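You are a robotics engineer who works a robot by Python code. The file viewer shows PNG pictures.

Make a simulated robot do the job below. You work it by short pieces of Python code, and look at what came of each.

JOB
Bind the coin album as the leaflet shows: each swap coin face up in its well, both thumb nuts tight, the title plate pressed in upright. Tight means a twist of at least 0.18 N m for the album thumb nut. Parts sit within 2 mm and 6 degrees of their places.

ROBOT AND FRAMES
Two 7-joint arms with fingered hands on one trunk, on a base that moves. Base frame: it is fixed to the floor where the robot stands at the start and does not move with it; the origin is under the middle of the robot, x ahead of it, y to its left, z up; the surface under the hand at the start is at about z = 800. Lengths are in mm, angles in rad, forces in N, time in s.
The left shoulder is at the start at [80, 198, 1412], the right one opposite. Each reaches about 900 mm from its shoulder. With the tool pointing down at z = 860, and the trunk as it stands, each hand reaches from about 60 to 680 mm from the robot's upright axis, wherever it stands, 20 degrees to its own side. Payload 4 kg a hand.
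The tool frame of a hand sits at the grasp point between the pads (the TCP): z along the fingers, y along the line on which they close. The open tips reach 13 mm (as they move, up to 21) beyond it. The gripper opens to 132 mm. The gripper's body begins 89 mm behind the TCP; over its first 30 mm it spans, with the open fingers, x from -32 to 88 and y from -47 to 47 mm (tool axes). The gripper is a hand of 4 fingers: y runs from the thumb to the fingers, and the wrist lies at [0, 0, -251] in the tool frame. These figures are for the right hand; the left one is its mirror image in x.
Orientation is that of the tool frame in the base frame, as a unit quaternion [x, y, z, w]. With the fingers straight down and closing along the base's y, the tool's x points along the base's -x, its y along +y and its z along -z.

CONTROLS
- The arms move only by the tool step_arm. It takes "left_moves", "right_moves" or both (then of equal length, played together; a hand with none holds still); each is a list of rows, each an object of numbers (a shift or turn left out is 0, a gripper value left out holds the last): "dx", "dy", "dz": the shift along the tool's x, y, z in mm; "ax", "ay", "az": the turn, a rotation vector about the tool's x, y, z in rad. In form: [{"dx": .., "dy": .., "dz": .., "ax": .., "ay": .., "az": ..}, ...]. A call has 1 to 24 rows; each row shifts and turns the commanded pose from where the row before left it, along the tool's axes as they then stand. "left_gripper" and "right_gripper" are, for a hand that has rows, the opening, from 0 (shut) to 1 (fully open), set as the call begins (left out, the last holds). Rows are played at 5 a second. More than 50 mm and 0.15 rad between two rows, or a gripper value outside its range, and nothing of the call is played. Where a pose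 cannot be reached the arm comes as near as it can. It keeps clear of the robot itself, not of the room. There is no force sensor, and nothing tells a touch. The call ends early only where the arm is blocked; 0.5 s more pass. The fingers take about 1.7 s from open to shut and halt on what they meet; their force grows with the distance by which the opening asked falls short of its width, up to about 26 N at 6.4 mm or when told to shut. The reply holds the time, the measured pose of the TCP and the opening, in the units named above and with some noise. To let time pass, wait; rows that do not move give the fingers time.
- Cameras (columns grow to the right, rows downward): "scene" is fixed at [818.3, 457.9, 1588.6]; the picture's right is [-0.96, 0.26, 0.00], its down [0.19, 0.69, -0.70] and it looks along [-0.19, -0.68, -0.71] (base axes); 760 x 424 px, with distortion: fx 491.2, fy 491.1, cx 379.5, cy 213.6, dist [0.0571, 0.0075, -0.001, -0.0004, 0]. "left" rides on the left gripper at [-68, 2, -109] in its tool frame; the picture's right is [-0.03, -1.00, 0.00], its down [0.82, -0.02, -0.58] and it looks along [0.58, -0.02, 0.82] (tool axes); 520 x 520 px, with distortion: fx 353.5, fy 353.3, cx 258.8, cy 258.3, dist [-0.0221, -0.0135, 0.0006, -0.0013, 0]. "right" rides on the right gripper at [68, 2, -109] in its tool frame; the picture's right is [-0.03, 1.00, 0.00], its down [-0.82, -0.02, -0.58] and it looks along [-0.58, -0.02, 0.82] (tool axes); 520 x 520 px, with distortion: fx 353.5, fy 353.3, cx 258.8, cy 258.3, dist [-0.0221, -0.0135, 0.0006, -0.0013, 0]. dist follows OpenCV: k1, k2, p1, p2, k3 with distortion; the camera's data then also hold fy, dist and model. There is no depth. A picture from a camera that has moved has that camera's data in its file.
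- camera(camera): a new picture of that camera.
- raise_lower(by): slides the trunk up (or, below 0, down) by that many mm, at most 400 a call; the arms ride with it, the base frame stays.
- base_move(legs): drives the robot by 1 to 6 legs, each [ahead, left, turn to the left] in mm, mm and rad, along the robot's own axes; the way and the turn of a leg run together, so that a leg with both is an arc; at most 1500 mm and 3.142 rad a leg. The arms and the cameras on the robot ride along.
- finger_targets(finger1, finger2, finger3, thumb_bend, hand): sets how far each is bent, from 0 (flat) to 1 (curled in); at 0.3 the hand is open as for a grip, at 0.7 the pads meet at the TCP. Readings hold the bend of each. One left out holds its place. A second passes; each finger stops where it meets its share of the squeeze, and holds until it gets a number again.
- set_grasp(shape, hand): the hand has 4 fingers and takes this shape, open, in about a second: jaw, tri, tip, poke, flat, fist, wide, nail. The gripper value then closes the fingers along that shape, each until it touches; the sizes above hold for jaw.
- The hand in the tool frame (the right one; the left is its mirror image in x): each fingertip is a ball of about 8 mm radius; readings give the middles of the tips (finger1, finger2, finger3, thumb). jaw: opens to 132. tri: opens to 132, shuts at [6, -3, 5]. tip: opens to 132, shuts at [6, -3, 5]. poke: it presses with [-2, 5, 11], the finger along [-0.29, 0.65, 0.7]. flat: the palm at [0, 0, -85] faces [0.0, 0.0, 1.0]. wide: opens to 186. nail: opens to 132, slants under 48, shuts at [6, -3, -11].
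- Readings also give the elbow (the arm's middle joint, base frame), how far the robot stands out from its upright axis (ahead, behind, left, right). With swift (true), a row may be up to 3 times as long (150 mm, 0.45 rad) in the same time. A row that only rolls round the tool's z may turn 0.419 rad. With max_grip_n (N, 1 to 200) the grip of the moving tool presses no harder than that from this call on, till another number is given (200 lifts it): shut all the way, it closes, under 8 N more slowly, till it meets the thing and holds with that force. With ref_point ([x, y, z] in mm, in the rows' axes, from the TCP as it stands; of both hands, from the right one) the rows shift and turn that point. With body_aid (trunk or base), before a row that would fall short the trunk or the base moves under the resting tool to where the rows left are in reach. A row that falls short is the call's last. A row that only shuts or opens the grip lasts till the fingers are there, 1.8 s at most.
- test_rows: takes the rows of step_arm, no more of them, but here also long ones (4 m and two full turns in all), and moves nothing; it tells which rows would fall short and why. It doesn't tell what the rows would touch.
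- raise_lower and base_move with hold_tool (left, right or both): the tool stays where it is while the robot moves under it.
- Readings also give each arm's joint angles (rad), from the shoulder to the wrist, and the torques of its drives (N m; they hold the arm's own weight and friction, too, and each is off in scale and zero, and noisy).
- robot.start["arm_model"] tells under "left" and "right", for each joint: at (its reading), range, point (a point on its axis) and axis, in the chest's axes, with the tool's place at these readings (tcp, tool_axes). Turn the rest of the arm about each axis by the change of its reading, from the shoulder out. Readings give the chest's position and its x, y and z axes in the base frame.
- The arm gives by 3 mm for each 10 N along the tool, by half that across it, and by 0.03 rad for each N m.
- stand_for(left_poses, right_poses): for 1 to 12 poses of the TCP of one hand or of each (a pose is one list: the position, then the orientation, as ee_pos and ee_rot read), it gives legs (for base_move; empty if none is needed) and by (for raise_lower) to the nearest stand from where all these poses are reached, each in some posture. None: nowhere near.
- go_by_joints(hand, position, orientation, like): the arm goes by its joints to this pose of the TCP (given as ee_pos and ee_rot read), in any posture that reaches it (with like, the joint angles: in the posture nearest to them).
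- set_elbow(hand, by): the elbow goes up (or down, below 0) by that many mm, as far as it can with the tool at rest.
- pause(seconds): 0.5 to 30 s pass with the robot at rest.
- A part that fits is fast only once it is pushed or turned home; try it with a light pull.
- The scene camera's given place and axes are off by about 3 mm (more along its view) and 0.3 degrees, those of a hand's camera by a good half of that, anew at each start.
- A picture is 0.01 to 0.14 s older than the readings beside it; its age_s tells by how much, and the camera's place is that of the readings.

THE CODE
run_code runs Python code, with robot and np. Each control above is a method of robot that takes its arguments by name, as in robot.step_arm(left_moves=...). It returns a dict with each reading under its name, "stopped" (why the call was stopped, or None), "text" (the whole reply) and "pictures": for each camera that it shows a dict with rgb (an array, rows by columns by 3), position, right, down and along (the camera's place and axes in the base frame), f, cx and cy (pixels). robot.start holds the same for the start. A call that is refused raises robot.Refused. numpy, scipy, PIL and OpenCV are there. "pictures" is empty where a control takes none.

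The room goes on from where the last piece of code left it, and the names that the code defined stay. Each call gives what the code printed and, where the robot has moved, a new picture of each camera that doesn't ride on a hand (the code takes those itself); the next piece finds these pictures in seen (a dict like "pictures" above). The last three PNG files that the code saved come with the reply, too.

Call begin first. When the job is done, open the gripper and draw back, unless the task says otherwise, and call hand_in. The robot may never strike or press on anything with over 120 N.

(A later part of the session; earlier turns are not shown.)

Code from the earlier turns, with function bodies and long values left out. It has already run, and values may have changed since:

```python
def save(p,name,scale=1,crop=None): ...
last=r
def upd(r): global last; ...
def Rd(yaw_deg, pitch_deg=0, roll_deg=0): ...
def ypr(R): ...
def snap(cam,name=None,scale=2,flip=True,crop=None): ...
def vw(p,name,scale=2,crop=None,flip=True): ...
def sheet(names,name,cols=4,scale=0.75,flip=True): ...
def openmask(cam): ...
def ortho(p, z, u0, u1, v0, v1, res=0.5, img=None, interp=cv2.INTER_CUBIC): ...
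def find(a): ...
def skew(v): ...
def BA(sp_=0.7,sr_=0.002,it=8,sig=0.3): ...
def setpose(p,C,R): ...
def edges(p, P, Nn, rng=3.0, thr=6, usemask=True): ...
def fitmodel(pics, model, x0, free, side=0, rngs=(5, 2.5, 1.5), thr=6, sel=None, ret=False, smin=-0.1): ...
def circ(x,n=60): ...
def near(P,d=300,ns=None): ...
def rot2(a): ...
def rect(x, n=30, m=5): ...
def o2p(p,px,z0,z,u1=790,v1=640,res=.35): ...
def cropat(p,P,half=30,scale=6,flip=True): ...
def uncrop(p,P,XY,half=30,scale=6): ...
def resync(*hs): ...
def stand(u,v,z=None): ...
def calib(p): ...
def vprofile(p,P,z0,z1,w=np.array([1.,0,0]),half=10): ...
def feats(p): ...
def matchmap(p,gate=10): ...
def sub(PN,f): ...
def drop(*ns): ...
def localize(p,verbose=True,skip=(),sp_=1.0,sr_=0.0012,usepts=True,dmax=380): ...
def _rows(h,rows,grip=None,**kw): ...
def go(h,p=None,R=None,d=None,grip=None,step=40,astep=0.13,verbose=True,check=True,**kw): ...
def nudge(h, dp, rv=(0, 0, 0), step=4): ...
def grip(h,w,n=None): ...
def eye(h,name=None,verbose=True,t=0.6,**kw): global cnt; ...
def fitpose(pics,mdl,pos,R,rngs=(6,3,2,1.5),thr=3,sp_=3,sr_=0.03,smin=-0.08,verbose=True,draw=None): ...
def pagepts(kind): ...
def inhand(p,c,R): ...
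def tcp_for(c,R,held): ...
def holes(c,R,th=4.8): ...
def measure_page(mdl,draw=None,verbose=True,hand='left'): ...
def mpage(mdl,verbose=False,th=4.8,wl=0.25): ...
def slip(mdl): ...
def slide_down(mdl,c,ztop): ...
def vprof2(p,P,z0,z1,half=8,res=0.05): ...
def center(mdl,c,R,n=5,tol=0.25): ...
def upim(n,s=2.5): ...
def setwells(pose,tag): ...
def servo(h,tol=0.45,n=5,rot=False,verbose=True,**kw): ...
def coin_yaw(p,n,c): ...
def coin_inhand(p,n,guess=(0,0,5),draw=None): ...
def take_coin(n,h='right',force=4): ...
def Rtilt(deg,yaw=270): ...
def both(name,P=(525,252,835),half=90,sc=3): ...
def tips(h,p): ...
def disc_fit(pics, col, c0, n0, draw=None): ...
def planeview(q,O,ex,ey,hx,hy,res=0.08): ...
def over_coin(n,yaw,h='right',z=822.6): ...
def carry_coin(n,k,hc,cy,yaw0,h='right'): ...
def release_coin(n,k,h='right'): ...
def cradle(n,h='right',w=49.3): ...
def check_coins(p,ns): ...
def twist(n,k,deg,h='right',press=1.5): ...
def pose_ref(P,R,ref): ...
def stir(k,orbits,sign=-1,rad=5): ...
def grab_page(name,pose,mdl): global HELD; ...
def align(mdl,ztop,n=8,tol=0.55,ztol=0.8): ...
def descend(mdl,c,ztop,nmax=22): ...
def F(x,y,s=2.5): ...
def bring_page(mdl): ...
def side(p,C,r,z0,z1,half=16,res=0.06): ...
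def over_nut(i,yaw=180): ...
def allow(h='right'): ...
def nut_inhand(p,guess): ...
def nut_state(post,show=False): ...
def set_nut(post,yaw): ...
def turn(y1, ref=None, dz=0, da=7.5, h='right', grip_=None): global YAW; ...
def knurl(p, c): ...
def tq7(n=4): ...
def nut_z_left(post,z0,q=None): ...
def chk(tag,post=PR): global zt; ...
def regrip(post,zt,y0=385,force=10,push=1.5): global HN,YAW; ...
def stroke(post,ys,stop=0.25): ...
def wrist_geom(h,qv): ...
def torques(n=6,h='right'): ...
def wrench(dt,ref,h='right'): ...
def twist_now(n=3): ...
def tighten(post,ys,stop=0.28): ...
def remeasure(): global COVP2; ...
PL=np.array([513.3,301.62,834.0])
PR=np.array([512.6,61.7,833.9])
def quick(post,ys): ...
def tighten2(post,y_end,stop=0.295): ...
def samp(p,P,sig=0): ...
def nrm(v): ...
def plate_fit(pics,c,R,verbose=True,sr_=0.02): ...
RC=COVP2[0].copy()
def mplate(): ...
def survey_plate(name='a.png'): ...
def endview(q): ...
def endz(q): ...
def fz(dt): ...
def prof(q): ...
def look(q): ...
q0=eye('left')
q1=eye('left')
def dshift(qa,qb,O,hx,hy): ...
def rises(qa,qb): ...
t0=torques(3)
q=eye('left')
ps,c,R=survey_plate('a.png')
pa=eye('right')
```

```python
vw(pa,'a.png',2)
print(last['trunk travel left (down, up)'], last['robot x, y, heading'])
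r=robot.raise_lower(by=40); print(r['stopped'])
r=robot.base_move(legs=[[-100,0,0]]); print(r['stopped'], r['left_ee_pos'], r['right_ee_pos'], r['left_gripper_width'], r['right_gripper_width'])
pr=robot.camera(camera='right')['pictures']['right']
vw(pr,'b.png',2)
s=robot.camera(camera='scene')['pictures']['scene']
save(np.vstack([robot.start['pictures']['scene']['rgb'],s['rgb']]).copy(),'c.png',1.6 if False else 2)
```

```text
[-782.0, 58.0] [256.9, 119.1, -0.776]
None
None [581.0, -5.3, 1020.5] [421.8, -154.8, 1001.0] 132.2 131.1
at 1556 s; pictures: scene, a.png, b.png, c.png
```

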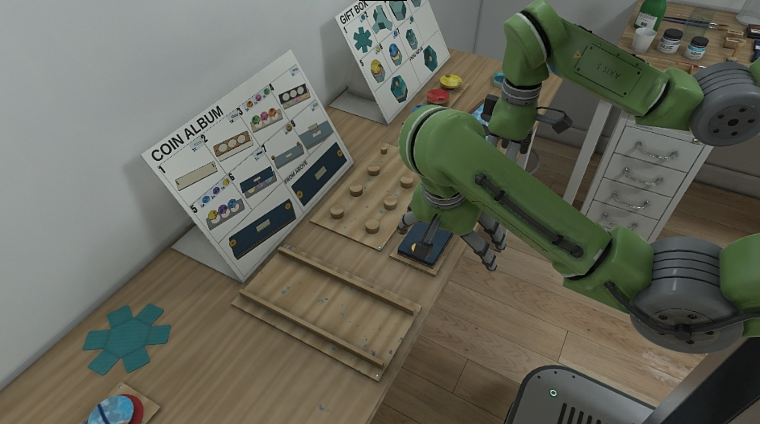

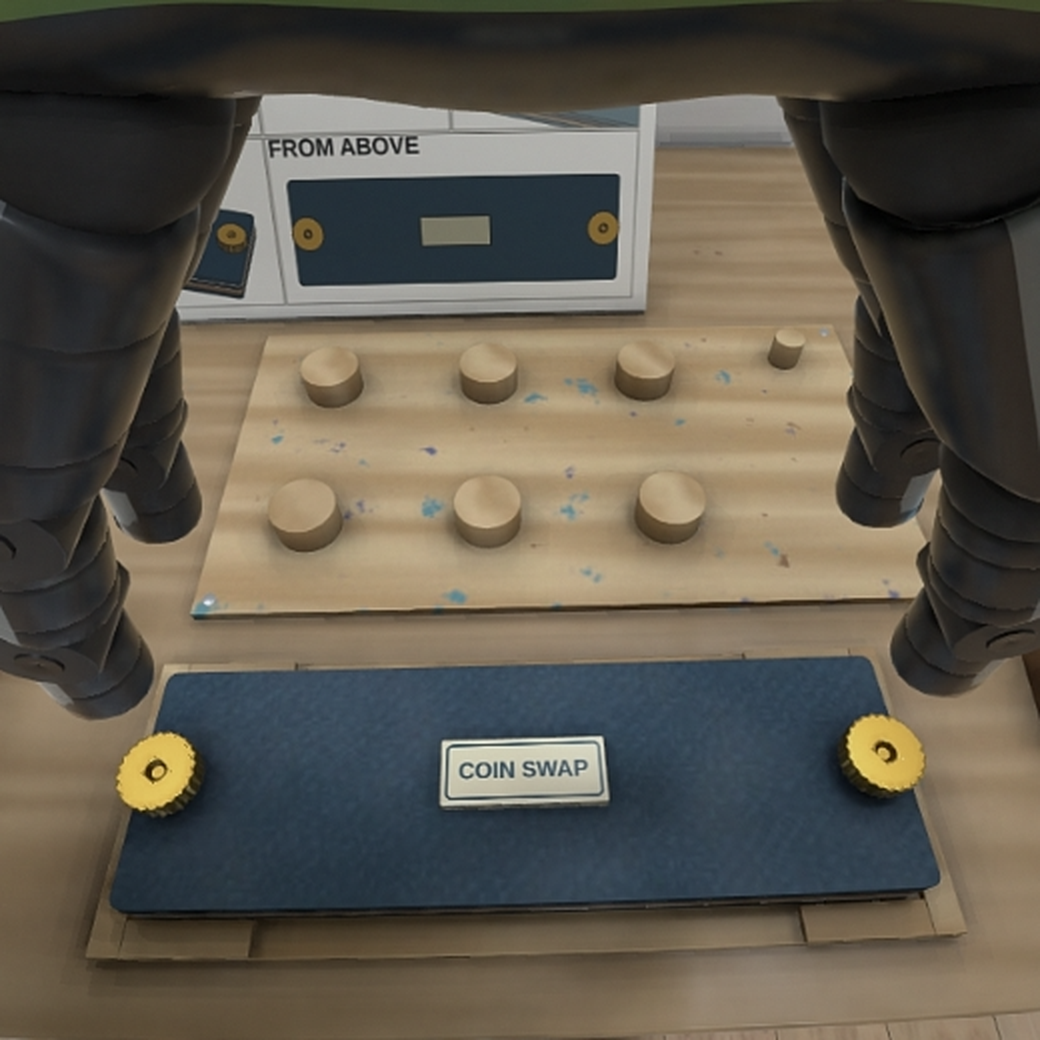

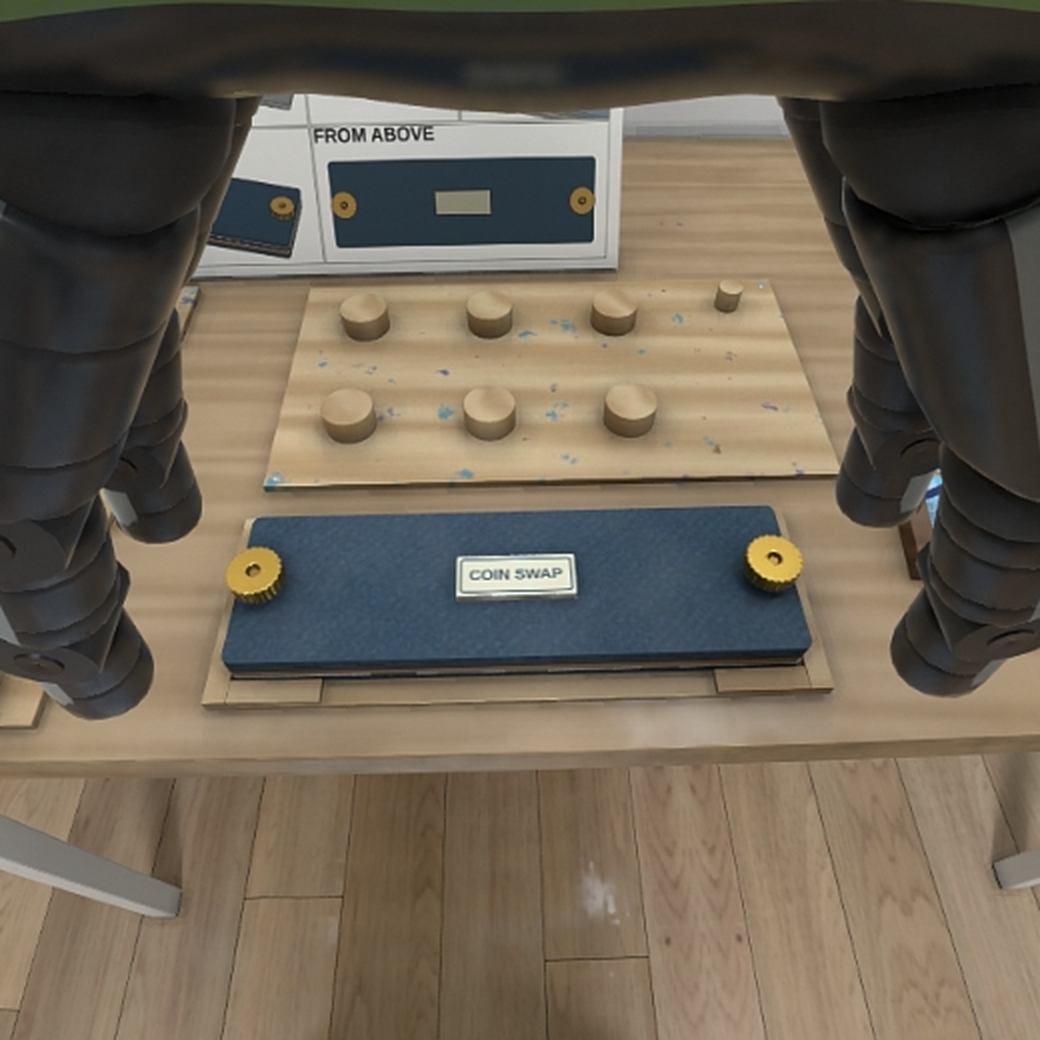

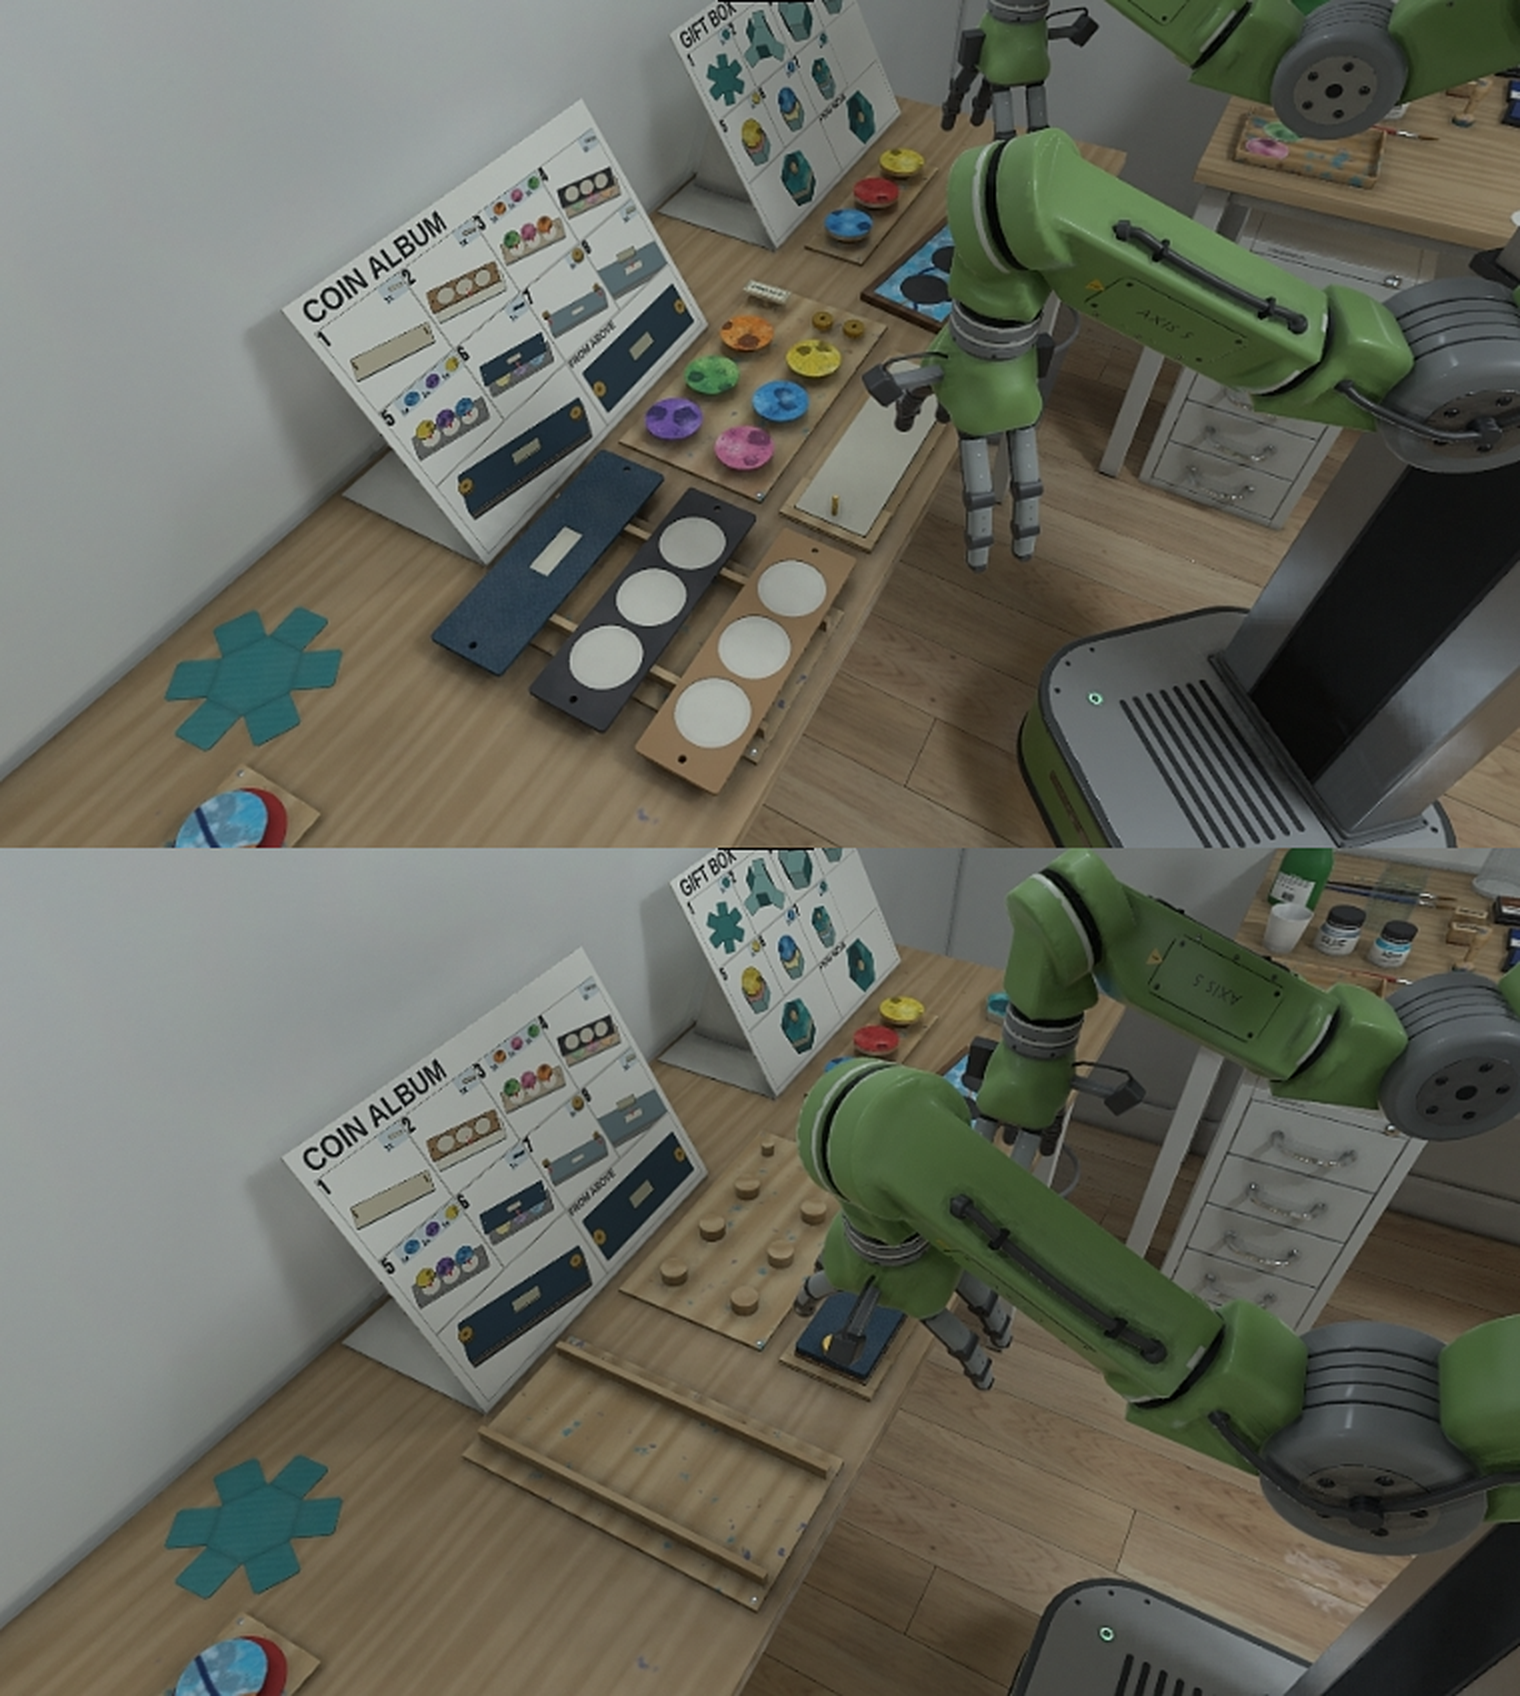

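Request:
hand_in()

```text
Handed in.
```

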